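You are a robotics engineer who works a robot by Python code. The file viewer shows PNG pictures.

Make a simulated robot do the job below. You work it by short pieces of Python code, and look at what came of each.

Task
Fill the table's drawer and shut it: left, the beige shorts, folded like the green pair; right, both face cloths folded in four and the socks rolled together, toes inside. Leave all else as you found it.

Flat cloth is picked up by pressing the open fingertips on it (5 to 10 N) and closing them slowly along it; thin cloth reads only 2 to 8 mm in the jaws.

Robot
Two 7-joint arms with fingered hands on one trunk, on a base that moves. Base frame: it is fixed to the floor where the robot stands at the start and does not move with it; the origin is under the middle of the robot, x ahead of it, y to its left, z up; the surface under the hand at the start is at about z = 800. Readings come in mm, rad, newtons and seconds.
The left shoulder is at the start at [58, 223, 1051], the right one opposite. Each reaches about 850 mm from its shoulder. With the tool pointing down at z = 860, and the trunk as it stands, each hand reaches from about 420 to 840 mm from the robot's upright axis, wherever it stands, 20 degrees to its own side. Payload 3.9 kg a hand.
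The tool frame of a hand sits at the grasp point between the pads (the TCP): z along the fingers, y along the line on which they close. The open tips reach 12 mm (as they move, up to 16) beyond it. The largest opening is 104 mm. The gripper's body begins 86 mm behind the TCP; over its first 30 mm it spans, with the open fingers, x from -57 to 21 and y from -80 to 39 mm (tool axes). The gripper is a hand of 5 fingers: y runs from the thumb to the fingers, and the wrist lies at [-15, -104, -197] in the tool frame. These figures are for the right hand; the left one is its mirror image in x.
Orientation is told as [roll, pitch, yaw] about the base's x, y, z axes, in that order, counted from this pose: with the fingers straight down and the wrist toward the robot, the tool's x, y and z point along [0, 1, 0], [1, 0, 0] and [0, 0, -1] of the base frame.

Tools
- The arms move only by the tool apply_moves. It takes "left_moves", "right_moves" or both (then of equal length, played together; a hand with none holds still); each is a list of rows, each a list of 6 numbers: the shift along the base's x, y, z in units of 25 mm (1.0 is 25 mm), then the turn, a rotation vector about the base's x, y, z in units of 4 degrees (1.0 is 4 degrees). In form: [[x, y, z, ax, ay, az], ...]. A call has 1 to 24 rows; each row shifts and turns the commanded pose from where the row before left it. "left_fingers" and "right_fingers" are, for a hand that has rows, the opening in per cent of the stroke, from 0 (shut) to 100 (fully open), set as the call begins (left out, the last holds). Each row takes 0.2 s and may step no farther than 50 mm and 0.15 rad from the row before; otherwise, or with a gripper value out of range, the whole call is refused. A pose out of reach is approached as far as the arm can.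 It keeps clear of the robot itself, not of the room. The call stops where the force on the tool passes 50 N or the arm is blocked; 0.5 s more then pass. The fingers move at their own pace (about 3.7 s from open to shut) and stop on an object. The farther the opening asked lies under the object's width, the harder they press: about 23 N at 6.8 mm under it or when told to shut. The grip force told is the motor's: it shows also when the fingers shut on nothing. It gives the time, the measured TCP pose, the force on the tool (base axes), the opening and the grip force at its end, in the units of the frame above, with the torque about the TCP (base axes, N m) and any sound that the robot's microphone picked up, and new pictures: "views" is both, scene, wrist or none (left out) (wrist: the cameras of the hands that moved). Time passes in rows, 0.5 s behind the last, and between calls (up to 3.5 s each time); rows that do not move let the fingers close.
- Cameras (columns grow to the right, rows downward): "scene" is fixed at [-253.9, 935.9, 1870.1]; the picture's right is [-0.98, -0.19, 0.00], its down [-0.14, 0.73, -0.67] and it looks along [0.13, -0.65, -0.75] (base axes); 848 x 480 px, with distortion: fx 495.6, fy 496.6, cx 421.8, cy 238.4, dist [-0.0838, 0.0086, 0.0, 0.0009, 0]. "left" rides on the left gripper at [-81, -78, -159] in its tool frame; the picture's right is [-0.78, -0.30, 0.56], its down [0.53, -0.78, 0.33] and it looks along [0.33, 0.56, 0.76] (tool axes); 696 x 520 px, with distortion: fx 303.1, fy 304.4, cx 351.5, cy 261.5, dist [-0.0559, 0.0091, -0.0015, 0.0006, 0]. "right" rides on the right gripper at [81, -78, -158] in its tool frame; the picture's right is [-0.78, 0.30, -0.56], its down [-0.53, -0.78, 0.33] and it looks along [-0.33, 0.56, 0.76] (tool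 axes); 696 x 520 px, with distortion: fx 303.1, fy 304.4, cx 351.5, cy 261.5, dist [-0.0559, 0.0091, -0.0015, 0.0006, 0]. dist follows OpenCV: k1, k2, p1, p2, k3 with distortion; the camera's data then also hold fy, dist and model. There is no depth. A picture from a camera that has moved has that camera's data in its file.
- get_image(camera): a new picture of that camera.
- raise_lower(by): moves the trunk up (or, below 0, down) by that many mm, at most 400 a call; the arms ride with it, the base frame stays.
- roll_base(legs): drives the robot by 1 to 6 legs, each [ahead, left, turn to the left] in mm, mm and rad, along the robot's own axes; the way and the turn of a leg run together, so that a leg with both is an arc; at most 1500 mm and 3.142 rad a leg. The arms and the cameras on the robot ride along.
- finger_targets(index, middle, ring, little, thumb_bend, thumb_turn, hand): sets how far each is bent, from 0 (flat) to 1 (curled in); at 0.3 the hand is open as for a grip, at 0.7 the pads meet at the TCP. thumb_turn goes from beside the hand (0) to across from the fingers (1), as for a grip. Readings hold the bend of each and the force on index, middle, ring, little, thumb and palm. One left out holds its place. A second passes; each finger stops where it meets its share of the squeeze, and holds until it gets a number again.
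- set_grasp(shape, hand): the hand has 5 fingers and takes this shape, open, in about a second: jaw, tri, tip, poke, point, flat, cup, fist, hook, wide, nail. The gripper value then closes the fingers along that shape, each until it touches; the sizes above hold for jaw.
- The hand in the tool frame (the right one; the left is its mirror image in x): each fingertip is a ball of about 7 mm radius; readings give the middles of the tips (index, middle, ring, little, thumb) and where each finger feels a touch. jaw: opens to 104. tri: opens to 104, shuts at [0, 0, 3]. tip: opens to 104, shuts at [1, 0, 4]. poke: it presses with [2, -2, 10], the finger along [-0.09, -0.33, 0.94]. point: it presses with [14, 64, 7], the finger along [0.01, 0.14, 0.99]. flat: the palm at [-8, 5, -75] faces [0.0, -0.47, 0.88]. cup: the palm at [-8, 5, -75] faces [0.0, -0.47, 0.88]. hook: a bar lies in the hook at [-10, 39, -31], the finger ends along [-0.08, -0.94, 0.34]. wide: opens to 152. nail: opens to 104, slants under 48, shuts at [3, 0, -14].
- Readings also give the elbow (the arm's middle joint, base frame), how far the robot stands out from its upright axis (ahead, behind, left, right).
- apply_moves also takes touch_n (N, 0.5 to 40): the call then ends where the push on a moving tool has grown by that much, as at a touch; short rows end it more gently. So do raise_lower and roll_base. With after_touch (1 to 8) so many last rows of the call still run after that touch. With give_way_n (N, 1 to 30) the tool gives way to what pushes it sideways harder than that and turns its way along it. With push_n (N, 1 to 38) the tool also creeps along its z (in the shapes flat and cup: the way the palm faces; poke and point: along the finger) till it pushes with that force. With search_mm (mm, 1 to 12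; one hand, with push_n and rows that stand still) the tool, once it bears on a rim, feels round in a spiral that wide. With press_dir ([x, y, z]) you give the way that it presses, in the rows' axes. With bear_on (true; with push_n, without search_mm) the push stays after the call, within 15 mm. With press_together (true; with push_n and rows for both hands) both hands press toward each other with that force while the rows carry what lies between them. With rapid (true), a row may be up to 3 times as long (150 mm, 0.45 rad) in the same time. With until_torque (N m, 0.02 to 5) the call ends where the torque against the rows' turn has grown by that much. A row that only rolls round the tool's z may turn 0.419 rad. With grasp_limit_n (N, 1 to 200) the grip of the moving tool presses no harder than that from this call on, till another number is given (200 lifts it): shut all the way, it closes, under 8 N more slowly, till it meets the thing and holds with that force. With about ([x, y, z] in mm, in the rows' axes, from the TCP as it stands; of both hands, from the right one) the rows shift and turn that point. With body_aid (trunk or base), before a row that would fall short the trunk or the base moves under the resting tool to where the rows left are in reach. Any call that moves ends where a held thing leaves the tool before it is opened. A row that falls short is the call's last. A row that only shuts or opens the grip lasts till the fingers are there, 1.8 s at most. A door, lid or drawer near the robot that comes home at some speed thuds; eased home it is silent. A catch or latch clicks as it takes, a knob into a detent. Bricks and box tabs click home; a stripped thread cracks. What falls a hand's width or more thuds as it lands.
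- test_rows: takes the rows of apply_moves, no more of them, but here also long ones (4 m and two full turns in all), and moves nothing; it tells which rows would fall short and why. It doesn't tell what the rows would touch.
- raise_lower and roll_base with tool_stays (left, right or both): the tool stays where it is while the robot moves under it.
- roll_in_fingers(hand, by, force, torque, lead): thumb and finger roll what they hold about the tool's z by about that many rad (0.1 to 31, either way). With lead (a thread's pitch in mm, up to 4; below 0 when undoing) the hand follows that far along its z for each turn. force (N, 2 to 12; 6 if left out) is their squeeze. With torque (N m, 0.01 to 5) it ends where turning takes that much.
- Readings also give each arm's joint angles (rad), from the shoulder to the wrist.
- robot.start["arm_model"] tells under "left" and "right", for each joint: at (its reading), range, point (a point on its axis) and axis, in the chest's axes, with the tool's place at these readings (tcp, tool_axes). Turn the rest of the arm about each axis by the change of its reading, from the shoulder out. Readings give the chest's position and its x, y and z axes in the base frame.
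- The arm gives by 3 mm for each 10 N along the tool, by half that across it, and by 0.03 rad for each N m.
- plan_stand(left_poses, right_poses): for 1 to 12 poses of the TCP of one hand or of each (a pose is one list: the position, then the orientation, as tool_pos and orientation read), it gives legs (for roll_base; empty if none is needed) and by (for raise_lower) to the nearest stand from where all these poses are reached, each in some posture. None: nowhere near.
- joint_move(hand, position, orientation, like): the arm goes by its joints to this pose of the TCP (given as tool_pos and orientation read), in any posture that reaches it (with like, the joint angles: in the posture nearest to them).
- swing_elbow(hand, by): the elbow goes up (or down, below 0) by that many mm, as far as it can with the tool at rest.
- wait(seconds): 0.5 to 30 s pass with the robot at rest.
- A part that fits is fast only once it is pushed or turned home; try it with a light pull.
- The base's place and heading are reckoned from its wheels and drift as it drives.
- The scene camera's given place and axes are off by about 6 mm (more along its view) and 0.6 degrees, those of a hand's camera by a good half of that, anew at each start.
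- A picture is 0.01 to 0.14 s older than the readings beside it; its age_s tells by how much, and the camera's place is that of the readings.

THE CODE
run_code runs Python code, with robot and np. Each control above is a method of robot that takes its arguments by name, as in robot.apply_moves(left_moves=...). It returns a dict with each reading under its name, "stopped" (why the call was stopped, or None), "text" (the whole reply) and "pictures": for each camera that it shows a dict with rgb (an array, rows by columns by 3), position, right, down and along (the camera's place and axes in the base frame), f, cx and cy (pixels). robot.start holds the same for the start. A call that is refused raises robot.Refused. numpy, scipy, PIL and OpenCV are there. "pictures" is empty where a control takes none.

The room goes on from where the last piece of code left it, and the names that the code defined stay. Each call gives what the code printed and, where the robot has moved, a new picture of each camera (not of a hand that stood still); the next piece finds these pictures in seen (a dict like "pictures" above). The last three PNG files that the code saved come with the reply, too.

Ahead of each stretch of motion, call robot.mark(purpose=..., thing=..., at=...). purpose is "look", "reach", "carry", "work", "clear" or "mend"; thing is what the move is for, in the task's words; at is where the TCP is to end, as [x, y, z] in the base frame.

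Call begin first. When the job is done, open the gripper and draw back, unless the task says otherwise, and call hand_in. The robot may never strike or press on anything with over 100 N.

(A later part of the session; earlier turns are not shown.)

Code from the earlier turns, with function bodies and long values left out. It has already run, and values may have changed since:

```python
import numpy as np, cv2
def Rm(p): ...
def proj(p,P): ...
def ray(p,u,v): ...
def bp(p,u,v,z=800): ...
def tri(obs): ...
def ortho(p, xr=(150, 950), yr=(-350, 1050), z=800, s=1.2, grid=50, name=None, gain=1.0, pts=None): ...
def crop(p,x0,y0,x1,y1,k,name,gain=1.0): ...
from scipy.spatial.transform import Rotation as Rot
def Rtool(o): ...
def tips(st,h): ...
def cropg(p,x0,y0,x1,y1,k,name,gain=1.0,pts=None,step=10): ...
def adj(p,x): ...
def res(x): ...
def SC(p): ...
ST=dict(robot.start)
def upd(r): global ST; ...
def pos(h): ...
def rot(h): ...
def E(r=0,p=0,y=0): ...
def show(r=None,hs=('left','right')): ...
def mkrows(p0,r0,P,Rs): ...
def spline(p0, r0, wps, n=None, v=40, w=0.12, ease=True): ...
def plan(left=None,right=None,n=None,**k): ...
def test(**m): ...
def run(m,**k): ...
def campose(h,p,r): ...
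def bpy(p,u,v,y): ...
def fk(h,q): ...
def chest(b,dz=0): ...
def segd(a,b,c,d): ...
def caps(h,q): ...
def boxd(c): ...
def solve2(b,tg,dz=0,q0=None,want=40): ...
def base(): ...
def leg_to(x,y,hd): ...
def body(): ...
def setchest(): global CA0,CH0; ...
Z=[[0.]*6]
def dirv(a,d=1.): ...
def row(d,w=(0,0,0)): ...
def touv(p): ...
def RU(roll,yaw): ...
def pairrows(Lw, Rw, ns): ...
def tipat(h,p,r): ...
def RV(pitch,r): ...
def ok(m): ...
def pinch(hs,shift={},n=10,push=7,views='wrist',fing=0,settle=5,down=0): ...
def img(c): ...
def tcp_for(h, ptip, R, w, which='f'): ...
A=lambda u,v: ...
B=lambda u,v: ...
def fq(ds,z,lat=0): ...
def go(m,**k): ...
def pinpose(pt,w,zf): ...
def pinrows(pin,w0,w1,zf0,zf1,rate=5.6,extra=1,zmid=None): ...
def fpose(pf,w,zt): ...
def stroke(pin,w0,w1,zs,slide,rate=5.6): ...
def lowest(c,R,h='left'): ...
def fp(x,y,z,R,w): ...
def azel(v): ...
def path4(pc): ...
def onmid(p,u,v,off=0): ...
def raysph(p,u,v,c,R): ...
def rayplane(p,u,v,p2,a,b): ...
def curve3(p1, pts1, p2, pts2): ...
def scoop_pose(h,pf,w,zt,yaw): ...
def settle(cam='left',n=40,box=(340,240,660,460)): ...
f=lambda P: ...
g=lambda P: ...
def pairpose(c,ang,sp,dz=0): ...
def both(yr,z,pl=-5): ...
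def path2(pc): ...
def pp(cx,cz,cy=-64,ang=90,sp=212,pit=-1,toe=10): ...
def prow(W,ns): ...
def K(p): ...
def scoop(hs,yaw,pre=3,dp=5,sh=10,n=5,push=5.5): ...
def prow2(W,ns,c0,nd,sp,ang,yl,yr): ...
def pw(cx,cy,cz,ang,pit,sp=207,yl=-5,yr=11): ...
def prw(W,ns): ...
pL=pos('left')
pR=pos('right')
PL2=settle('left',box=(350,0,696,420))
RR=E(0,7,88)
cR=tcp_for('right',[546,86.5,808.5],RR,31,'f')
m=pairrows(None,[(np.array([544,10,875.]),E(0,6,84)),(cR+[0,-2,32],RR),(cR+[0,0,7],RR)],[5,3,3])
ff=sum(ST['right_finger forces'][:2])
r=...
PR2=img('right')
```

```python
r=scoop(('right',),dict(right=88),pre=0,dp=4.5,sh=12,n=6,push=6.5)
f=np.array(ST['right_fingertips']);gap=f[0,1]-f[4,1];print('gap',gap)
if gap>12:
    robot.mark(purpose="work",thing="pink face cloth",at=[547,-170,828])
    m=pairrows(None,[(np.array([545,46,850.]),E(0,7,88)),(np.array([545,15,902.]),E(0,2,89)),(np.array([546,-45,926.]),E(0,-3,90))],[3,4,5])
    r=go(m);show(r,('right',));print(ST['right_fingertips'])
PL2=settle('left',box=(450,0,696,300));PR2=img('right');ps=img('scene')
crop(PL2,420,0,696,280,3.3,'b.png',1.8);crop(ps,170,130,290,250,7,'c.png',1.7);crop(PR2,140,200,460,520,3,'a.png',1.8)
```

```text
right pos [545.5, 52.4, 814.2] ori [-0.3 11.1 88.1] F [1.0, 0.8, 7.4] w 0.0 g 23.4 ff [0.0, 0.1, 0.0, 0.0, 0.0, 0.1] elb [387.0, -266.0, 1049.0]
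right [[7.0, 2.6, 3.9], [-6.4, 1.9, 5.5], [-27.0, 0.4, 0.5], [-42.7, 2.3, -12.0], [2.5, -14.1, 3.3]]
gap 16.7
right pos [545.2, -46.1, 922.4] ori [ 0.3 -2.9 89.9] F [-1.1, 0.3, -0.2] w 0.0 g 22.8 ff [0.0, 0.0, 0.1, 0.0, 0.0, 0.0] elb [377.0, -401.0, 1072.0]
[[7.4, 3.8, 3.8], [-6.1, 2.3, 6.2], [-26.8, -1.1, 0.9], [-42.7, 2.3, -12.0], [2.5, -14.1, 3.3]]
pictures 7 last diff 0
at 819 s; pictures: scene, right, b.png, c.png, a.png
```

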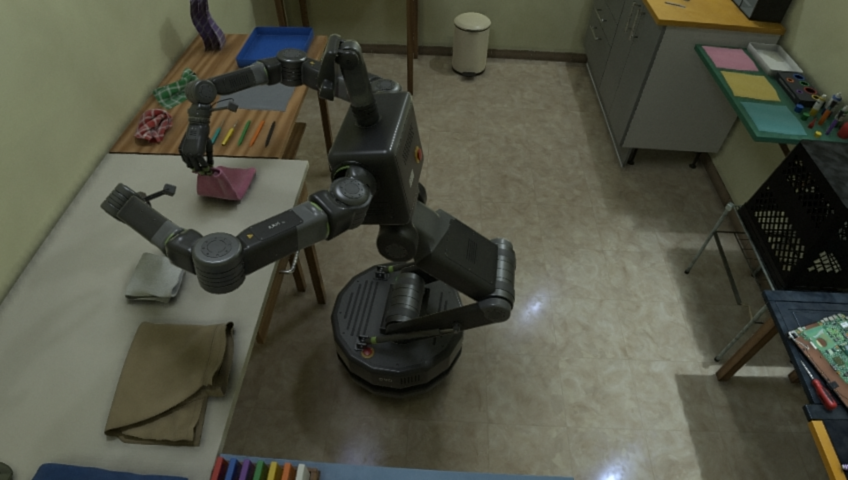

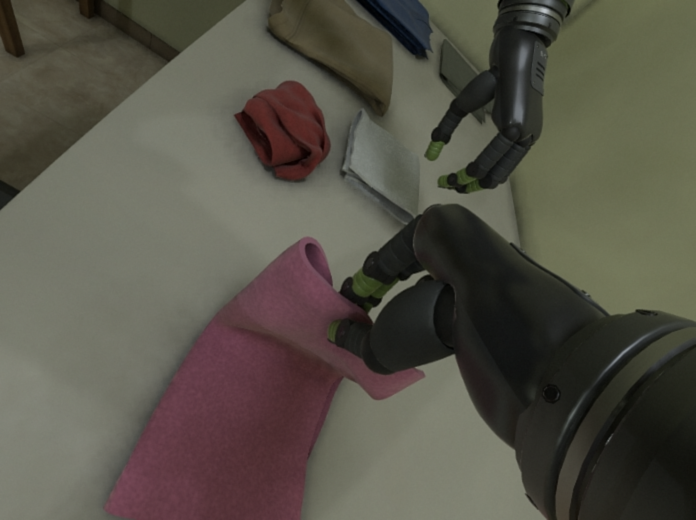

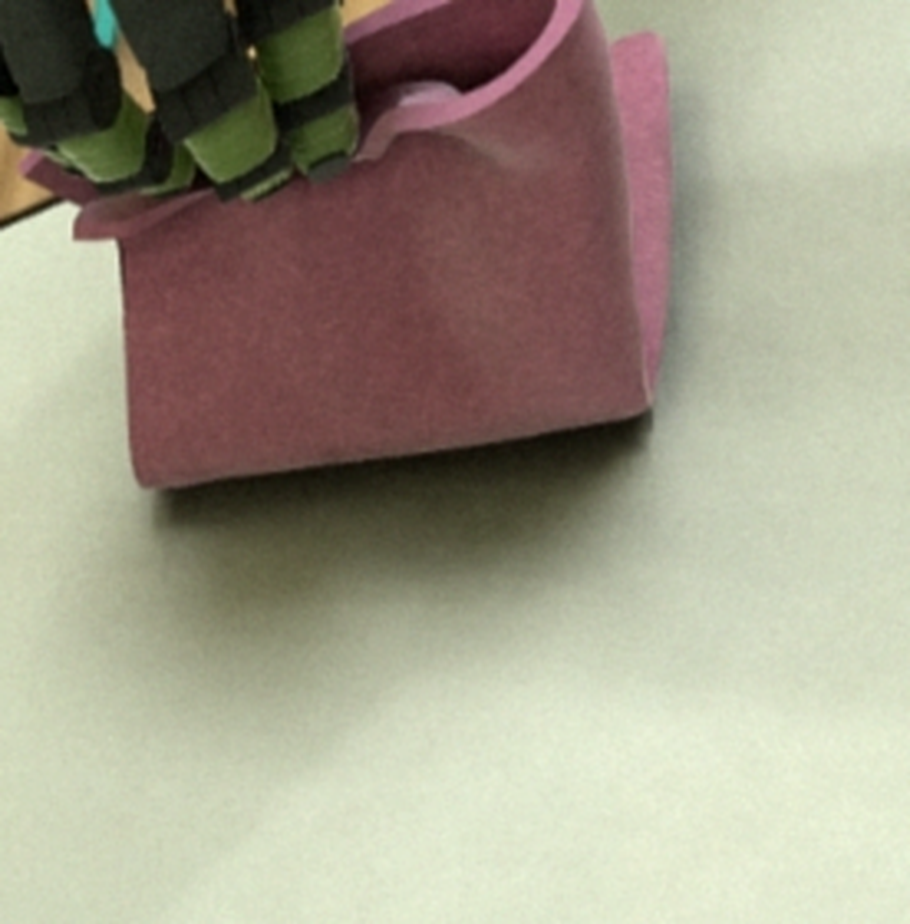

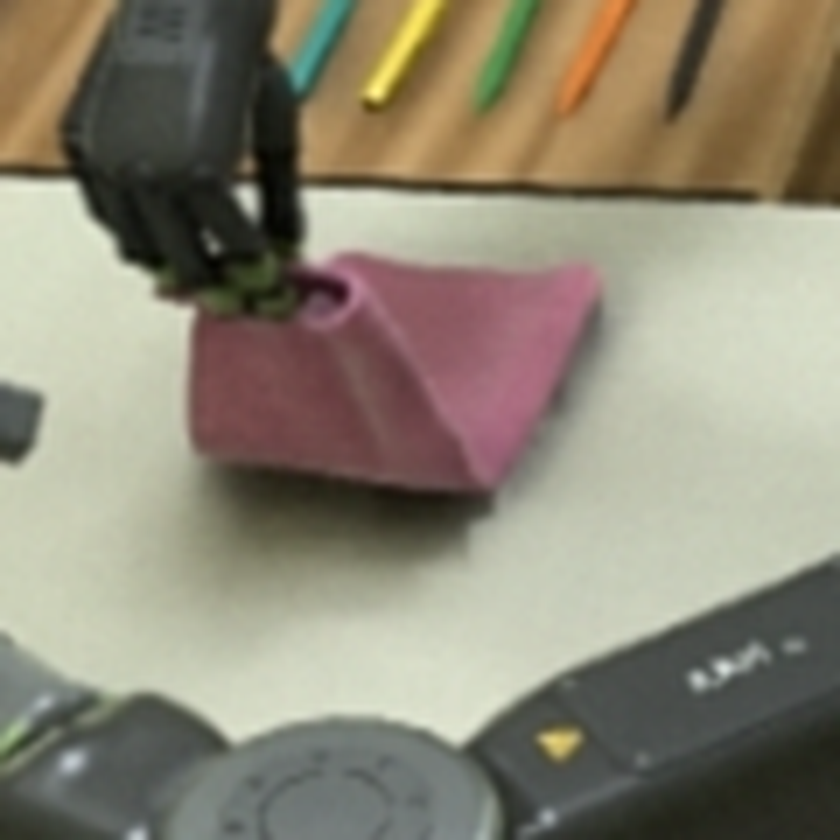

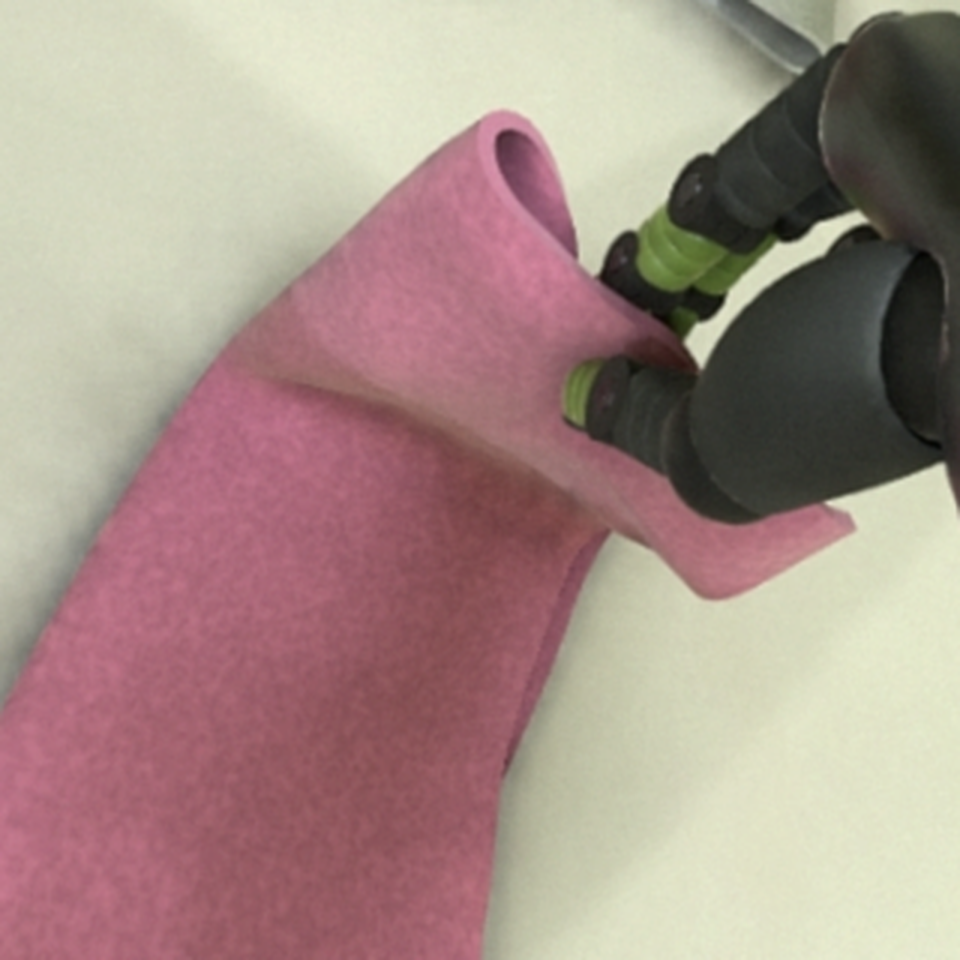

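```python
print(bp(PR2,105,507,812),bp(PL2,420+650/3.3,410/3.3,815),bp(PL2,420+145/3.3,485/3.3,815))
m=pairrows(None,[(np.array([545.5,-100,908.]),E(0,-6,90)),(np.array([545.5,-138,879.]),E(0,-8,90)),(np.array([545.5,-159,848.]),E(0,-9,90)),(np.array([545.5,-166,831.]),E(0,-8,90))],[4,3,3,3])
r=go(m);show(r,('right',));print(ST['right_fingertips'])
PR2=settle('right',box=(140,200,460,520));PL2=img('left');ps=img('scene')
ortho(PR2,(420,680),(-260,20),810,3.2,grid=20,name='b.png',gain=1.7);crop(PL2,420,0,696,280,3.3,'c.png',1.8);crop(PR2,140,150,460,470,3,'a.png',1.8)
```

```text
[ 484.81900907 -182.27002638  812.        ] [477.06341113 -43.40686782 815.        ] [611.97564402 -45.65647629 815.        ]
right pos [546.3, -165.7, 832.4] ori [-0.2 -8.  90. ] F [-0.9, 0.5, 2.7] w 0.0 g 22.7 ff [0.0, 0.0, 0.0, 0.0, 0.0, 0.0] elb [331.0, -497.0, 1008.0]
[[7.0, 4.2, 4.6], [-5.5, 3.8, 5.8], [-26.8, -1.1, 0.9], [-42.7, 2.3, -12.0], [1.8, -13.6, 3.3]]
pictures 8 last diff 0
at 822 s; pictures: scene, right, b.png, c.png, a.png
```

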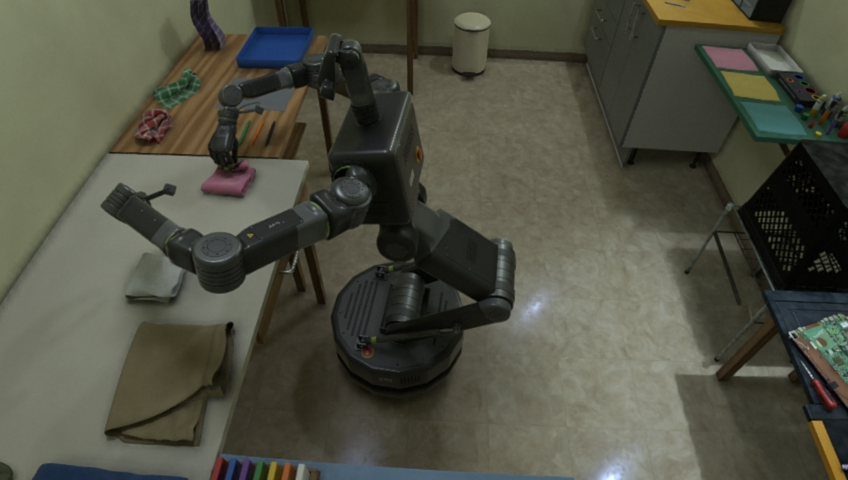

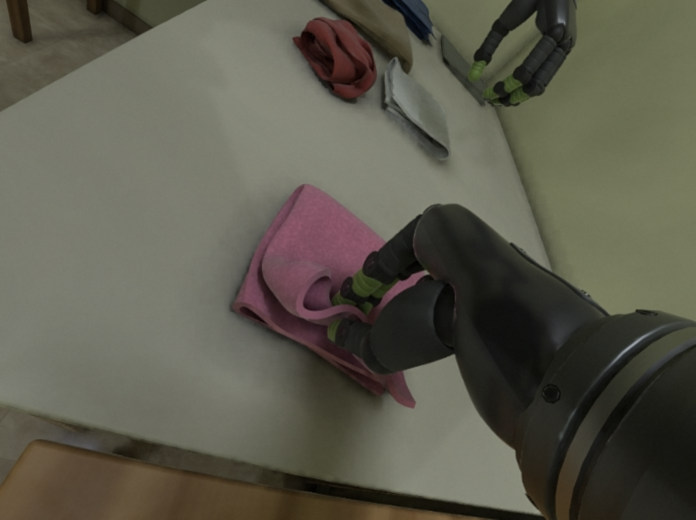

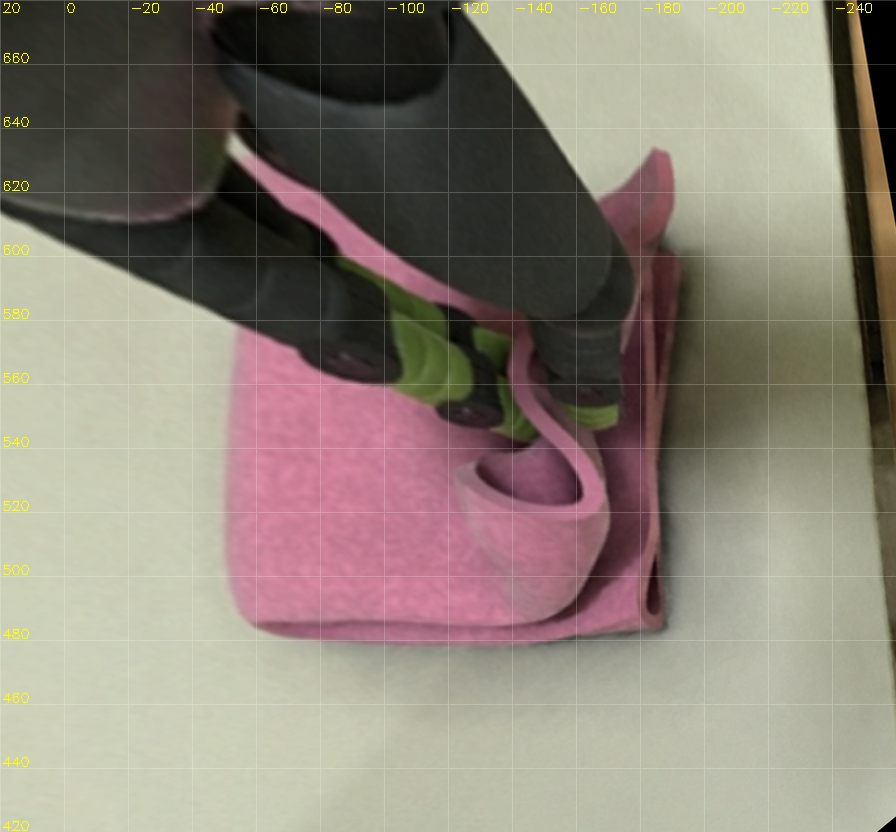

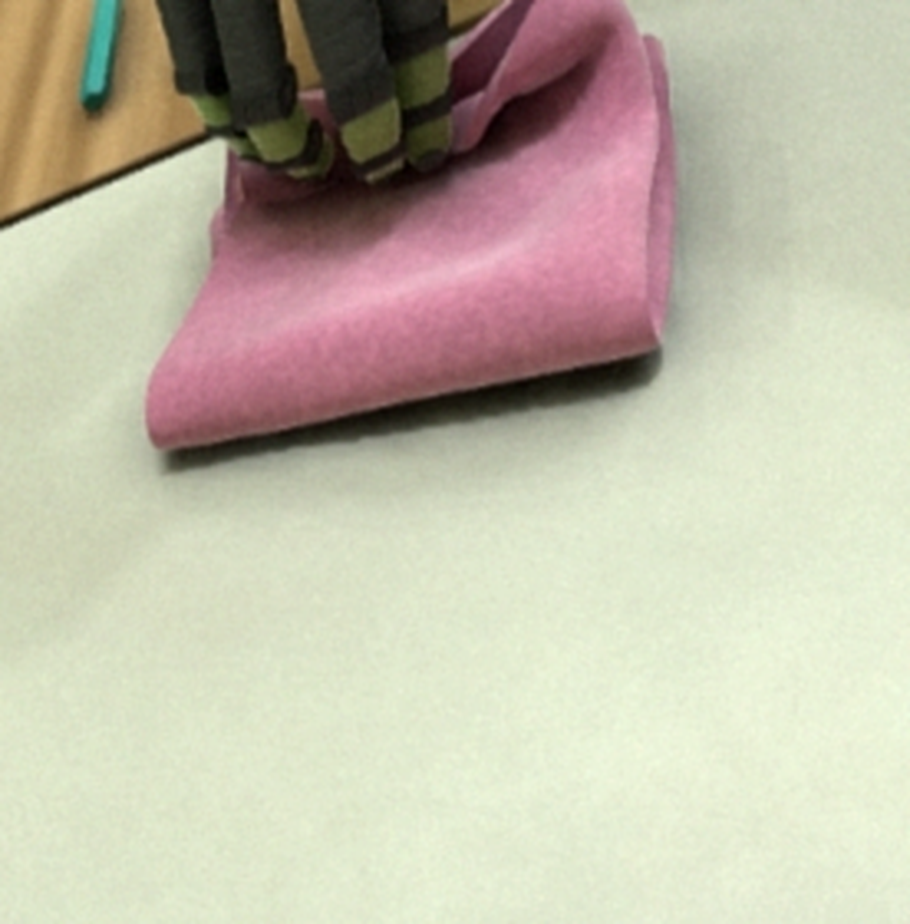

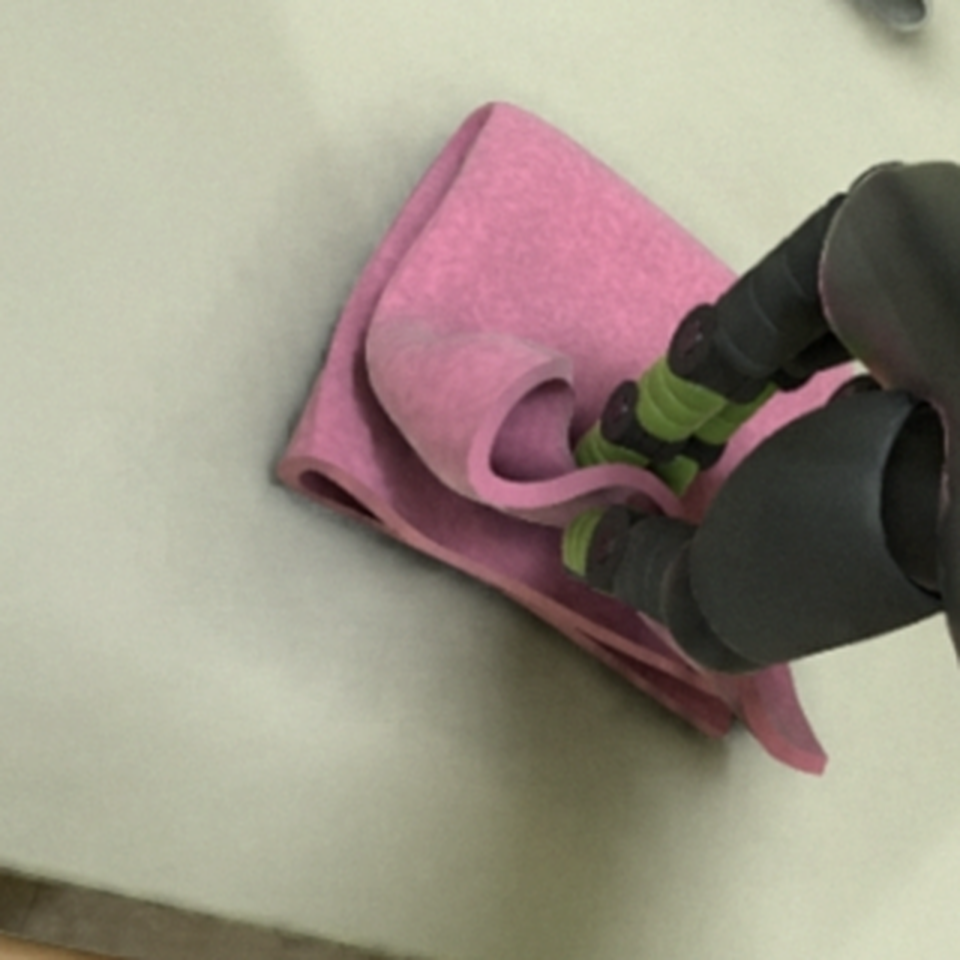

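```python
robot.mark(purpose="clear",thing="pink face cloth",at=[546,-195,890])
r=upd(robot.apply_moves(right_moves=[row((0,-16/6,0.3))]*6+Z,right_fingers=33));show(r,('right',))
p0=pos('right')
m=pairrows(None,[(p0+[0,-8,9],E(0,-6,90)),(p0+[0,-12,28],E(0,-3,90)),(p0+[0,-10,58],E(0,0,88))],[3,3,3])
r=go(m);show(r,('right',))
PR2=settle('right',box=(140,150,460,470));PL2=img('left');ps=img('scene')
ortho(PR2,(420,680),(-260,20),814,3.2,grid=20,name='b.png',gain=1.7);crop(PL2,420,0,696,280,3.3,'c.png',1.8);crop(PR2,140,100,460,420,3,'a.png',1.8)
```

```text
right pos [545.5, -182.3, 833.1] ori [-0.2 -7.9 90. ] F [-0.6, 0.3, 0.4] w 35.3 g 0.1 ff [0.1, 0.1, 0.0, 0.0, 0.1, 0.0] elb [324.0, -507.0, 1007.0]
right pos [545.7, -192.1, 890.5] ori [ 0.2  0.2 88. ] F [-0.2, 0.7, 0.5] w 35.3 g 0.0 ff [0.0, 0.1, 0.1, 0.0, 0.0, 0.0] elb [332.0, -499.0, 1052.0]
pictures 10 last diff 0
at 826 s; pictures: scene, right, b.png, c.png, a.png
```

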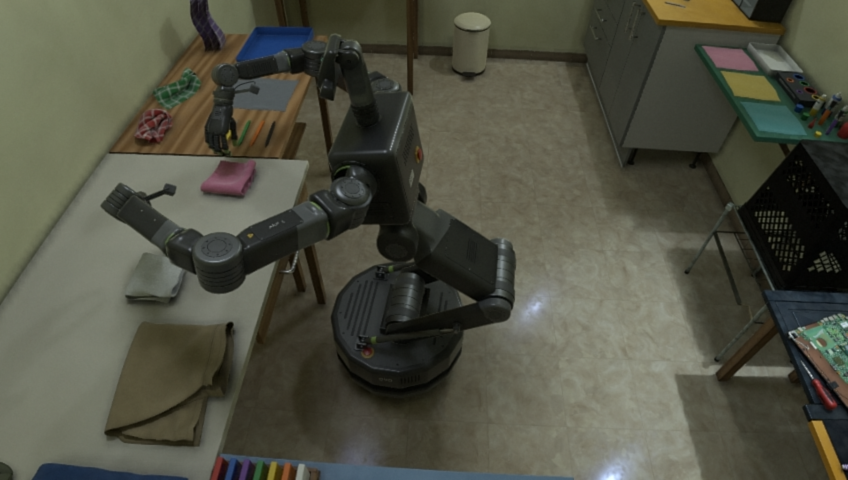

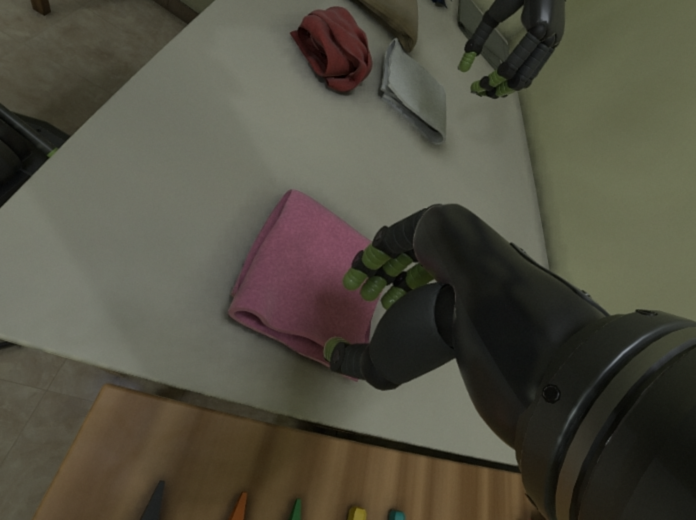

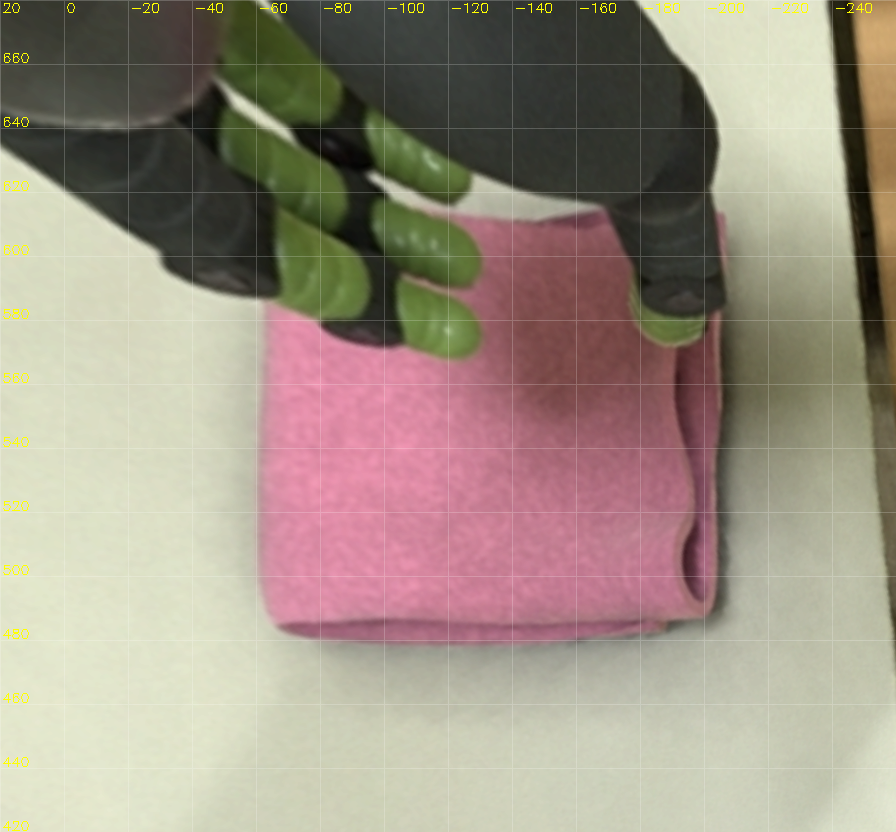

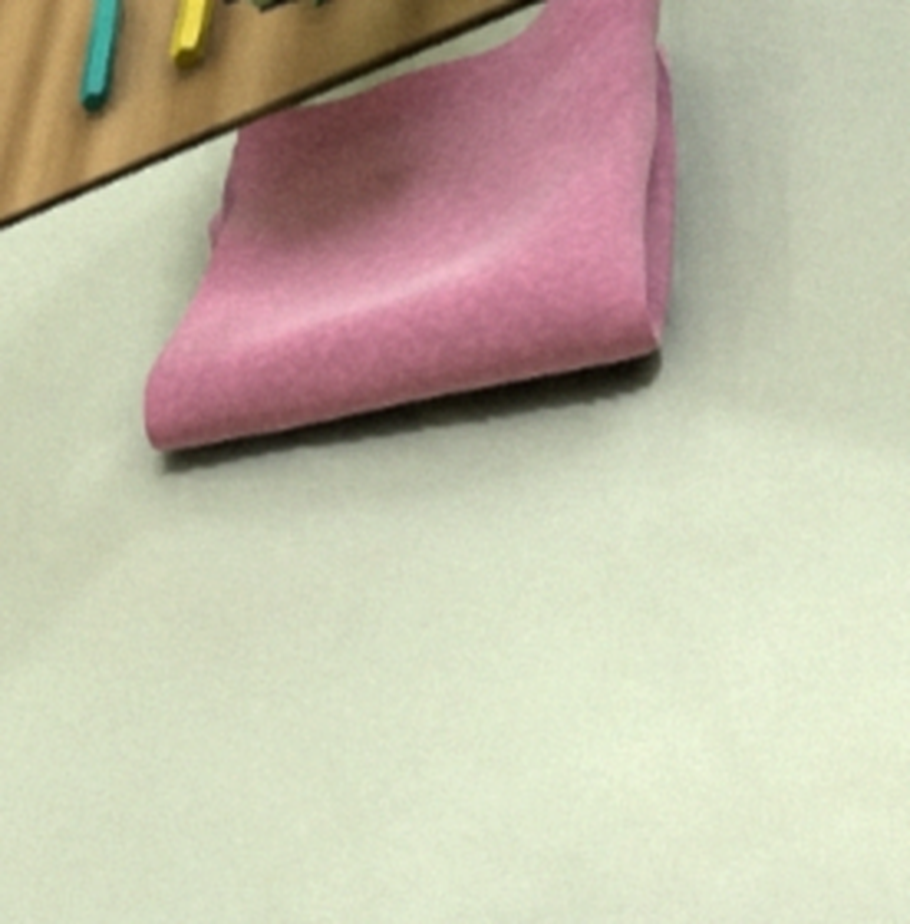

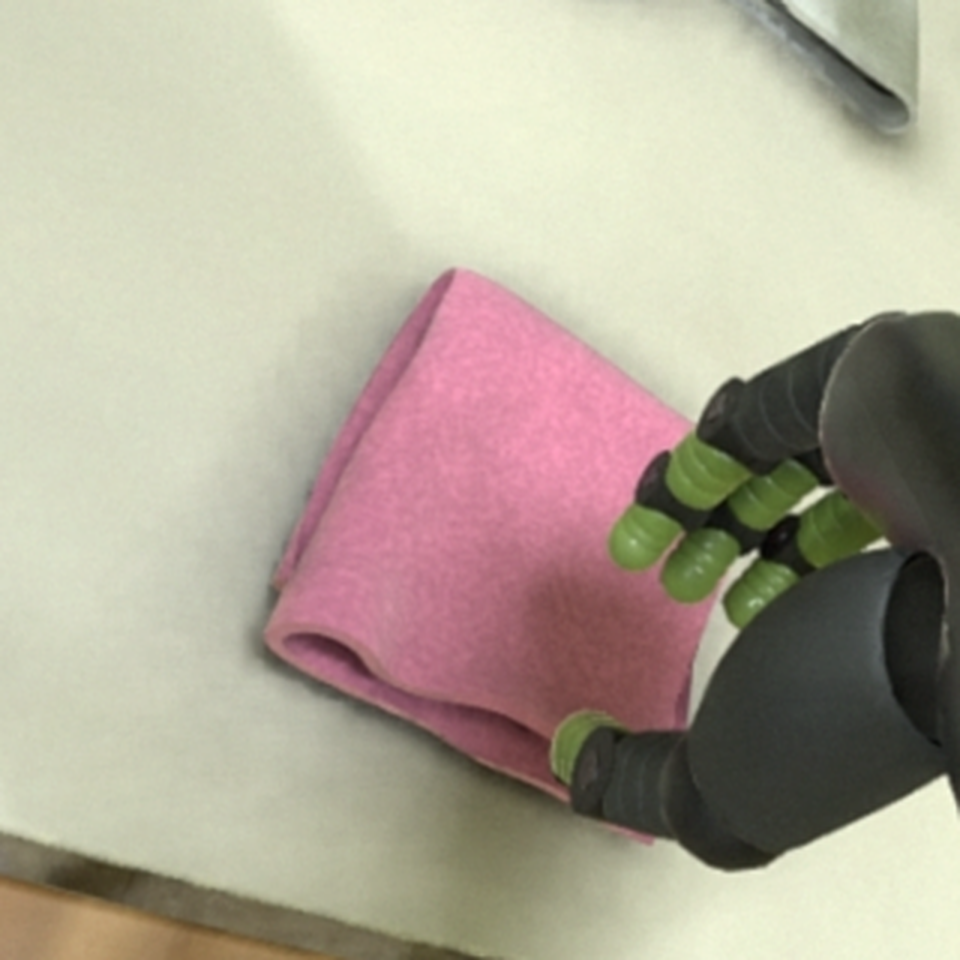

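```python
S=SC(ps)
for n,(u,v,z) in dict(foot1=(688,272,0),foot2=(718,360,0),legblue=(720,378,0),counter=(622,165,0),tealcorner=(694,46,760),bluecorner=(763,291,760),crate=(735,212,500),crate2=(735,212,800),bin=(470,78,0),knee=(515,270,520)).items():
    print(n,np.round(bp(S,u,v,z)))
print(ST['stands out'],ST['chest position'],ST['trunk travel left (down, up)'],base())
ortho(S,(-1300,500),(-900,1000),0,0.5,grid=100,name='a.png',gain=1.4)
crop(ps,240,150,540,420,3.3,'b.png',1.6)
print(robot.start['arm_model']['right'])
```

```text
foot1 [-1298.  -739.    -0.]
foot2 [-1353.  -264.     0.]
legblue [-1345.  -177.     0.]
counter [-1037. -1506.     0.]
tealcorner [-1168. -1534.   760.]
bluecorner [-1088.   -29.   760.]
crate [-1272.  -652.   500.]
crate2 [-1050.  -304.   800.]
bin [  -33. -2277.     0.]
knee [-399. -165.  520.]
[670.0, 420.0, 550.0, 480.0] [24.2, -88.8, 1049.6] [-168.0, 223.0] [ 1.00e-01 -8.67e+01  3.00e-03]
{'at': [1.29835, 0.68783, -1.01281, 1.79507, -2.37382, 1.49854, -2.2431], 'range': [[-1.15192, 2.96706], [-0.40143, 2.56563], [-2.56563, 2.56563], [0.03491, 2.51327], [-2.86234, 2.86234], [-2.00713, 2.00713], [-3.00197, 3.00197]], 'point': [[38.0, -154.2, 0.3], [38.0, -223.8, 0.2], [111.2, -286.1, -20.1], [295.1, -418.6, -60.2], [358.9, -352.5, -23.6], [457.2, -192.1, 59.4], [497.3, -192.1, 21.7]], 'axis': [[0.0001, -1.0, -0.0007], [-0.2674, 0.0006, -0.9636], [0.7446, -0.6346, -0.207], [-0.097, -0.4097, 0.907], [0.4782, 0.78, 0.4035], [-0.5364, 0.6233, -0.5691], [0.7281, 0.0008, -0.6855]], 'slides': [False, False, False, False, False, False, False], 'tcp': [593.5, -176.9, -117.4], 'tool_axes': [[-0.0002, 1.0, 0.001], [0.9856, 0.0, 0.169], [0.169, 0.001, -0.9856]]}
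at 826 s; pictures: a.png, b.png
```

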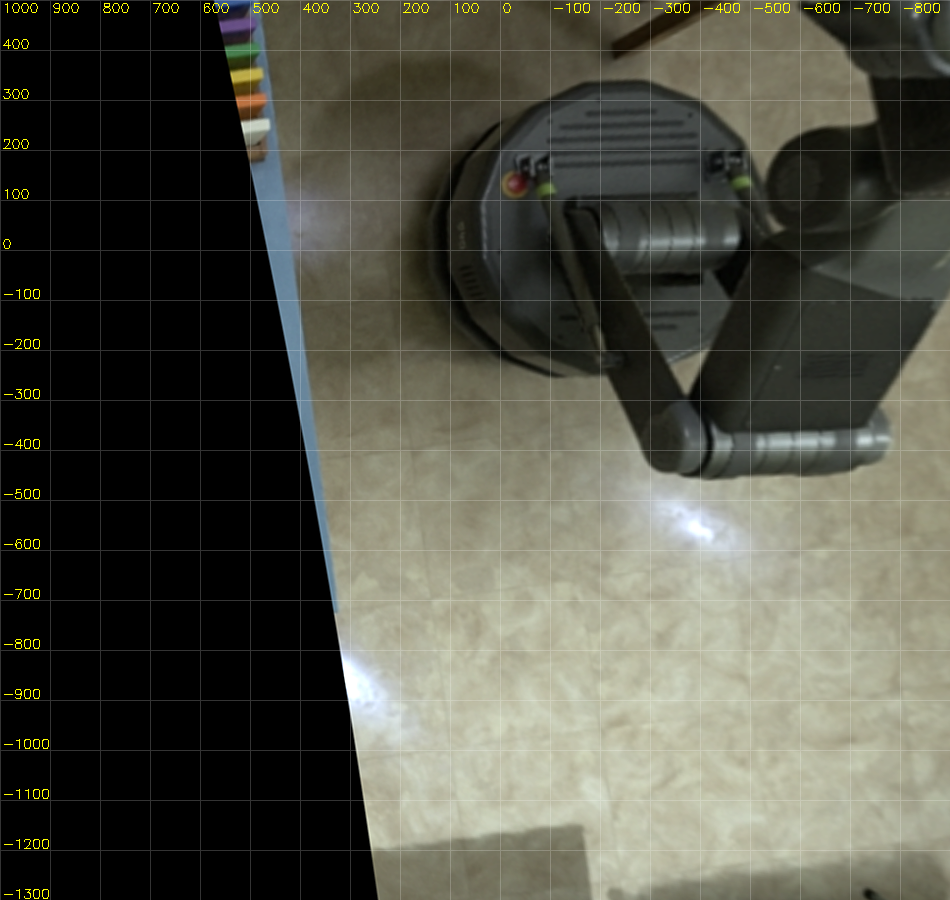

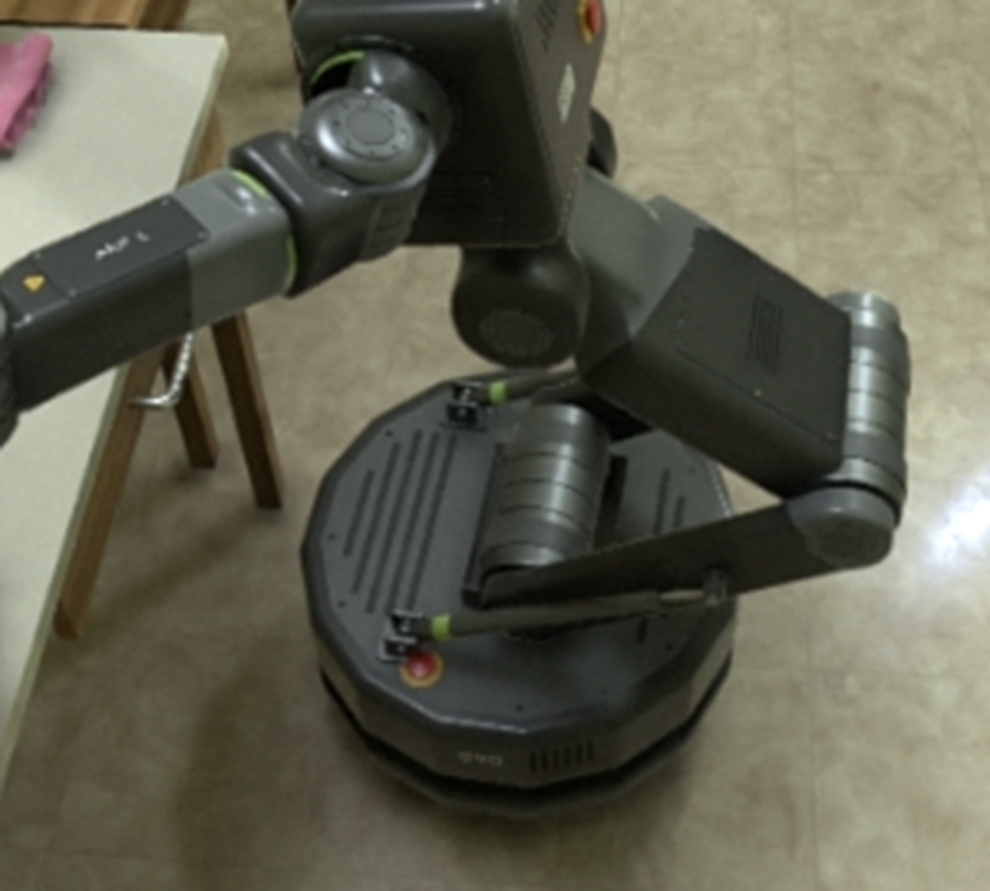

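```python
def trows(h,W):
    # long rows for test_rows only
    p=pos(h);R=rot(h);o=[]
    for q,Q in W:
        o.append(row(np.array(q,float)-p,np.degrees((Q*R.inv()).as_rotvec())));p=np.array(q,float);R=Q
    return {h+'_moves':o}
def rel(p,R,b=None):
    b=base() if b is None else b
    Z_=Rot.from_euler('z',b[2]);return Z_.apply(p)+[b[0],b[1],0],Z_*R
for pit in (-55,-65):
  for v in (-200,-150):
    W=[rel([600,-150,860],E(0,-25,45)),rel([650,v,765],E(0,pit+5,5)),rel([724,v,725],E(0,pit,0)),rel([560,v,725],E(0,pit,0)),rel([420,v,725],E(0,pit,0)),rel([390,v,750],E(0,pit,0)),rel([450,v,880],E(0,-30,10)),rel([560,-150,930],E(0,-5,10))]
    print(pit,v,robot.test_rows(**trows('right',W))['text'][:420].split('\n')[0])
```

```text
-55 -200 right hand would fall short: row 7, 8 (row 7: joint 4 at its end (1 is at the shoulder); short by 99.0 mm and 0.314 rad; another posture of the arm reaches the last pose; with body_aid the robot looks for a place from which the rows are in reach)
-55 -150 right hand would fall short: row 7, 8 (row 7: joint 4 at its end (1 is at the shoulder); short by 93.0 mm and 0.297 rad; another posture of the arm reaches the last pose; with body_aid the robot looks for a place from which the rows are in reach)
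-65 -200 right hand would fall short: row 7, 8 (row 7: joint 4 at its end (1 is at the shoulder); short by 83.0 mm and 0.367 rad; another posture of the arm reaches the last pose; with body_aid the robot looks for a place from which the rows are in reach)
-65 -150 right hand would fall short: row 7, 8 (row 7: joint 4 at its end (1 is at the shoulder); short by 77.0 mm and 0.349 rad; another posture of the arm reaches the last pose; with body_aid the robot looks for a place from which the rows are in reach)
at 826 s; pictures: scene
```

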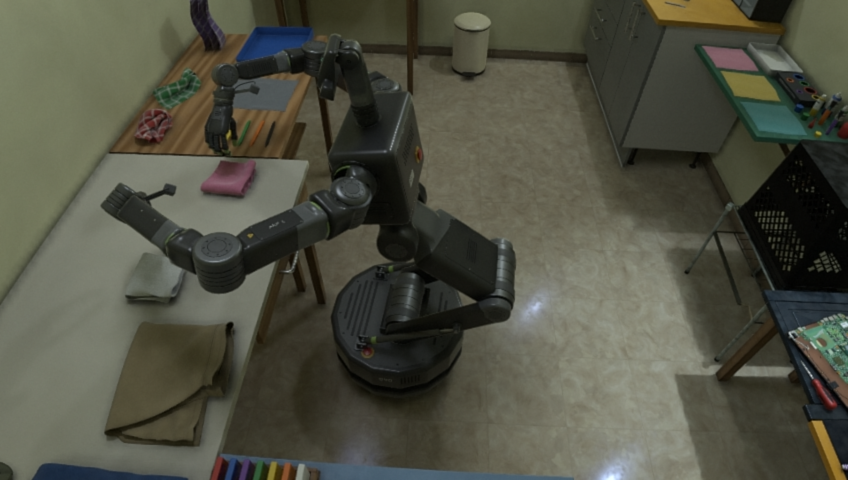

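```python
pit=-62;v=-200
W=[rel([600,-150,860],E(0,-25,45)),rel([650,v,765],E(0,pit+5,5)),rel([724,v,725],E(0,pit,0)),rel([560,v,725],E(0,pit,0)),rel([420,v,725],E(0,pit,0)),rel([395,v,745],E(0,pit,0)),rel([440,v,815],E(0,pit,0)),rel([560,v,860],E(0,-55,5)),rel([630,v,900],E(0,-35,10)),rel([620,-150,930],E(0,-5,10))]
t=robot.test_rows(**trows('right',W))['text'];print(t[:500])
if 'fall short' not in t:
    robot.mark(purpose="reach",thing="drawer",at=[269,46,727])
    r=upd(robot.roll_base(legs=[leg_to(-471,148,7.7)]));print(r['stopped'],base());show(r)
    ps=img('scene');PR2=img('right');PL2=img('left')
```

```text
every row is in reach
right fingertips at the last pose, as now bent (base frame): [[643.0, -224.0, 929.0], [647.0, -241.0, 929.0], [650.0, -257.0, 933.0], [653.0, -272.0, 945.0], [596.0, -239.0, 925.0]]
None [-4.732e+02  1.461e+02  1.270e-01]
left pos [90.0, 486.0, 924.6] ori [ -0.3  -5.1 -43.3] F [0.1, 0.6, 0.5] w 26.0 g 0.1 ff [0.0, 0.0, 0.0, 0.0, 0.0, 0.0] elb [-283.0, 658.0, 1099.0]
right pos [80.3, 109.9, 890.8] ori [ 0.2  0.1 94.8] F [-0.4, 0.3, 0.4] w 35.3 g 0.0 ff [0.1, 0.0, 0.0, 0.0, 0.1, 0.0] elb [-96.0, -220.0, 1053.0]
at 830 s; pictures: scene, right, left
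```

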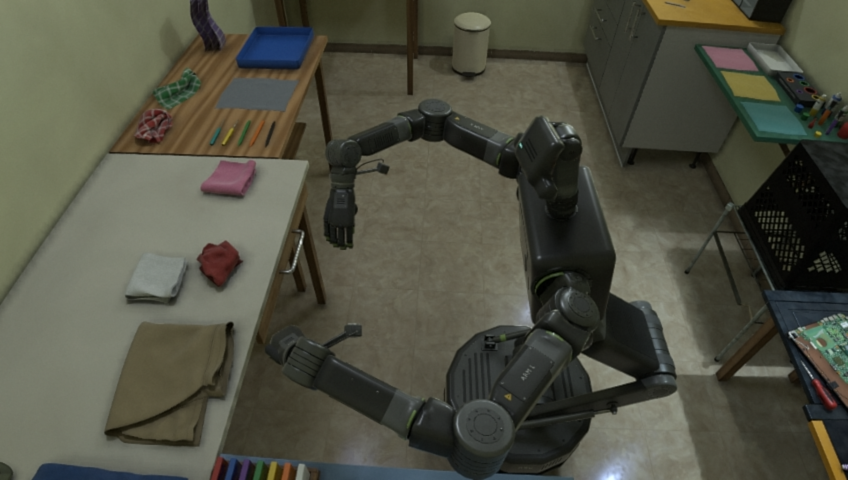

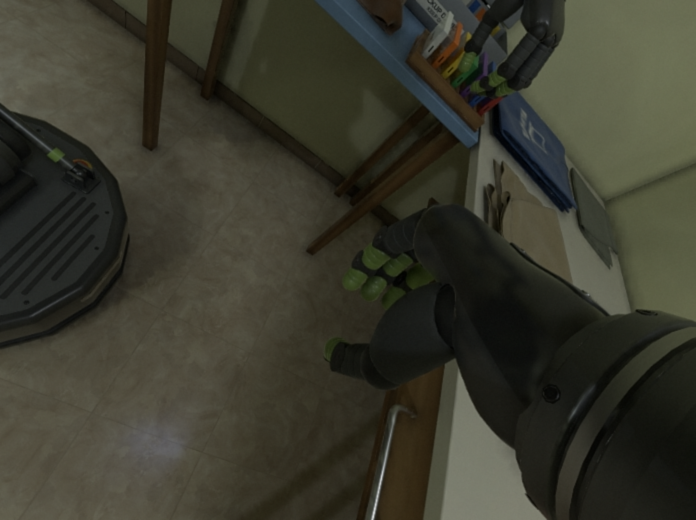

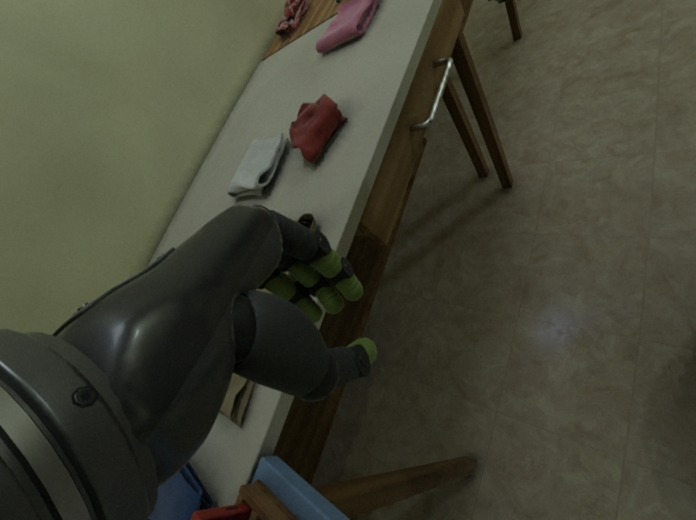

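```python
print(tri([(PL2,426,125),(PR2,395,409)]))
a=tri([(PL2,426,125),(PR2,395,409)])[0]
print(bp(PL2,450,61,a[2]),bp(PR2,369,518,a[2]))
S=SC(ps);print(proj(S,tips(ST,'right')))
crop(PL2,380,20,500,260,4,'a.png',2.2);crop(PR2,330,360,490,520,5,'b.png',2.2)
```

```text
(array([270.10558709, 129.72252471, 725.73456121]), [0.30410615245534645, 0.30410615245532435])
[278.23286312 -23.08627429 725.73456121] [277.20517792  12.41595562 725.73456121]
[[348.97836029 244.29742559]
 [342.33093252 244.4458605 ]
 [336.27411098 242.71728219]
 [329.44496212 239.79410702]
 [350.02864019 230.32992323]]
at 830 s; pictures: a.png, b.png
```

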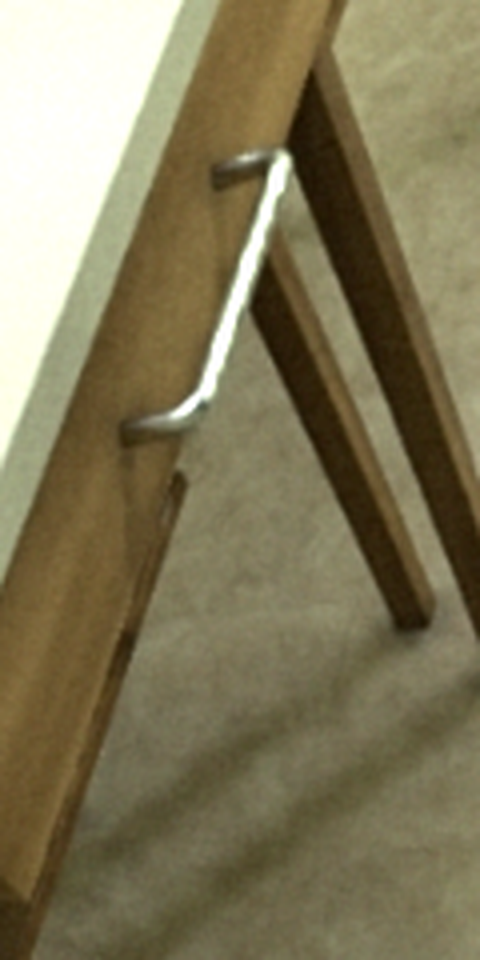

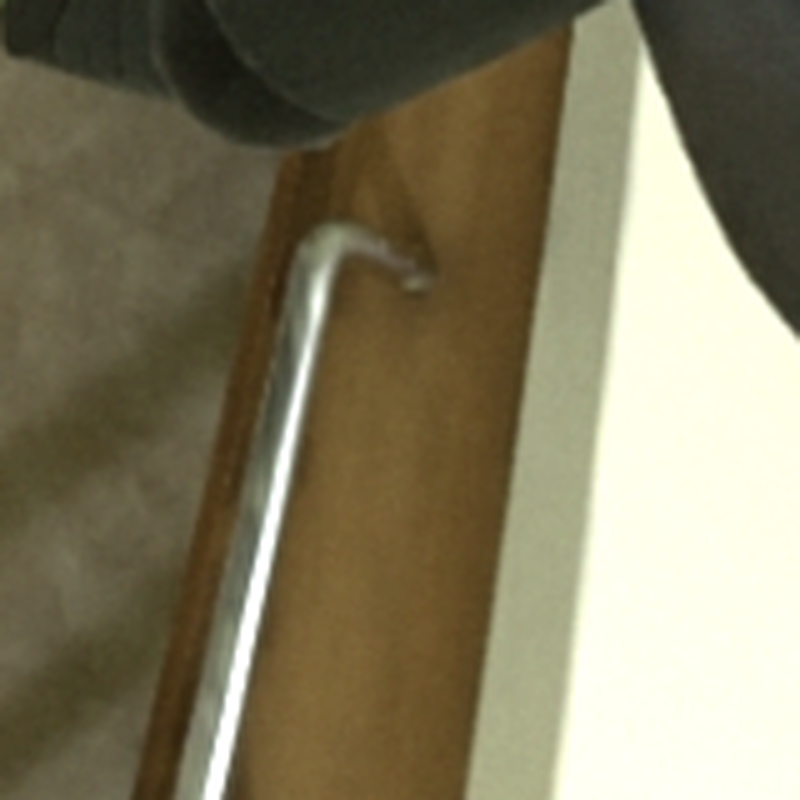

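```python
RH=E(0,-63,7.7);ap=Rtool(RH.as_euler('xyz'))[:,2];print(ap)
Hc=np.array([271,63,726.])
robot.mark(purpose="reach",thing="drawer",at=[float(x) for x in Hc])
m=pairrows(None,[(np.array([140,75,850.]),E(0,-25,52)),(np.array([185,56,775.]),E(0,-56,14)),(Hc-ap*55,RH)],[7,7,4])
r=go(m,right_fingers=36);show(r,('right',))
PR2=img('right');PL2=img('left');ps=img('scene')
crop(PL2,380,0,580,220,4.5,'a.png',2.0);crop(PR2,200,120,520,440,3,'b.png',2.0)
print(np.round(tips(ST,'right')))
```

```text
[ 0.8829725   0.11938257 -0.4539905 ]
right pos [221.6, 57.2, 749.9] ori [ -0.5 -63.1   8.4] F [-0.7, -1.6, 1.5] w 37.2 g 0.0 ff [0.0, 0.0, 0.1, 0.0, 0.0, 0.0] elb [-301.0, 4.0, 734.0]
[[236.  66. 771.]
 [238.  48. 771.]
 [237.  33. 773.]
 [229.  15. 781.]
 [212.  55. 726.]]
at 834 s; pictures: scene, right, a.png, b.png
```

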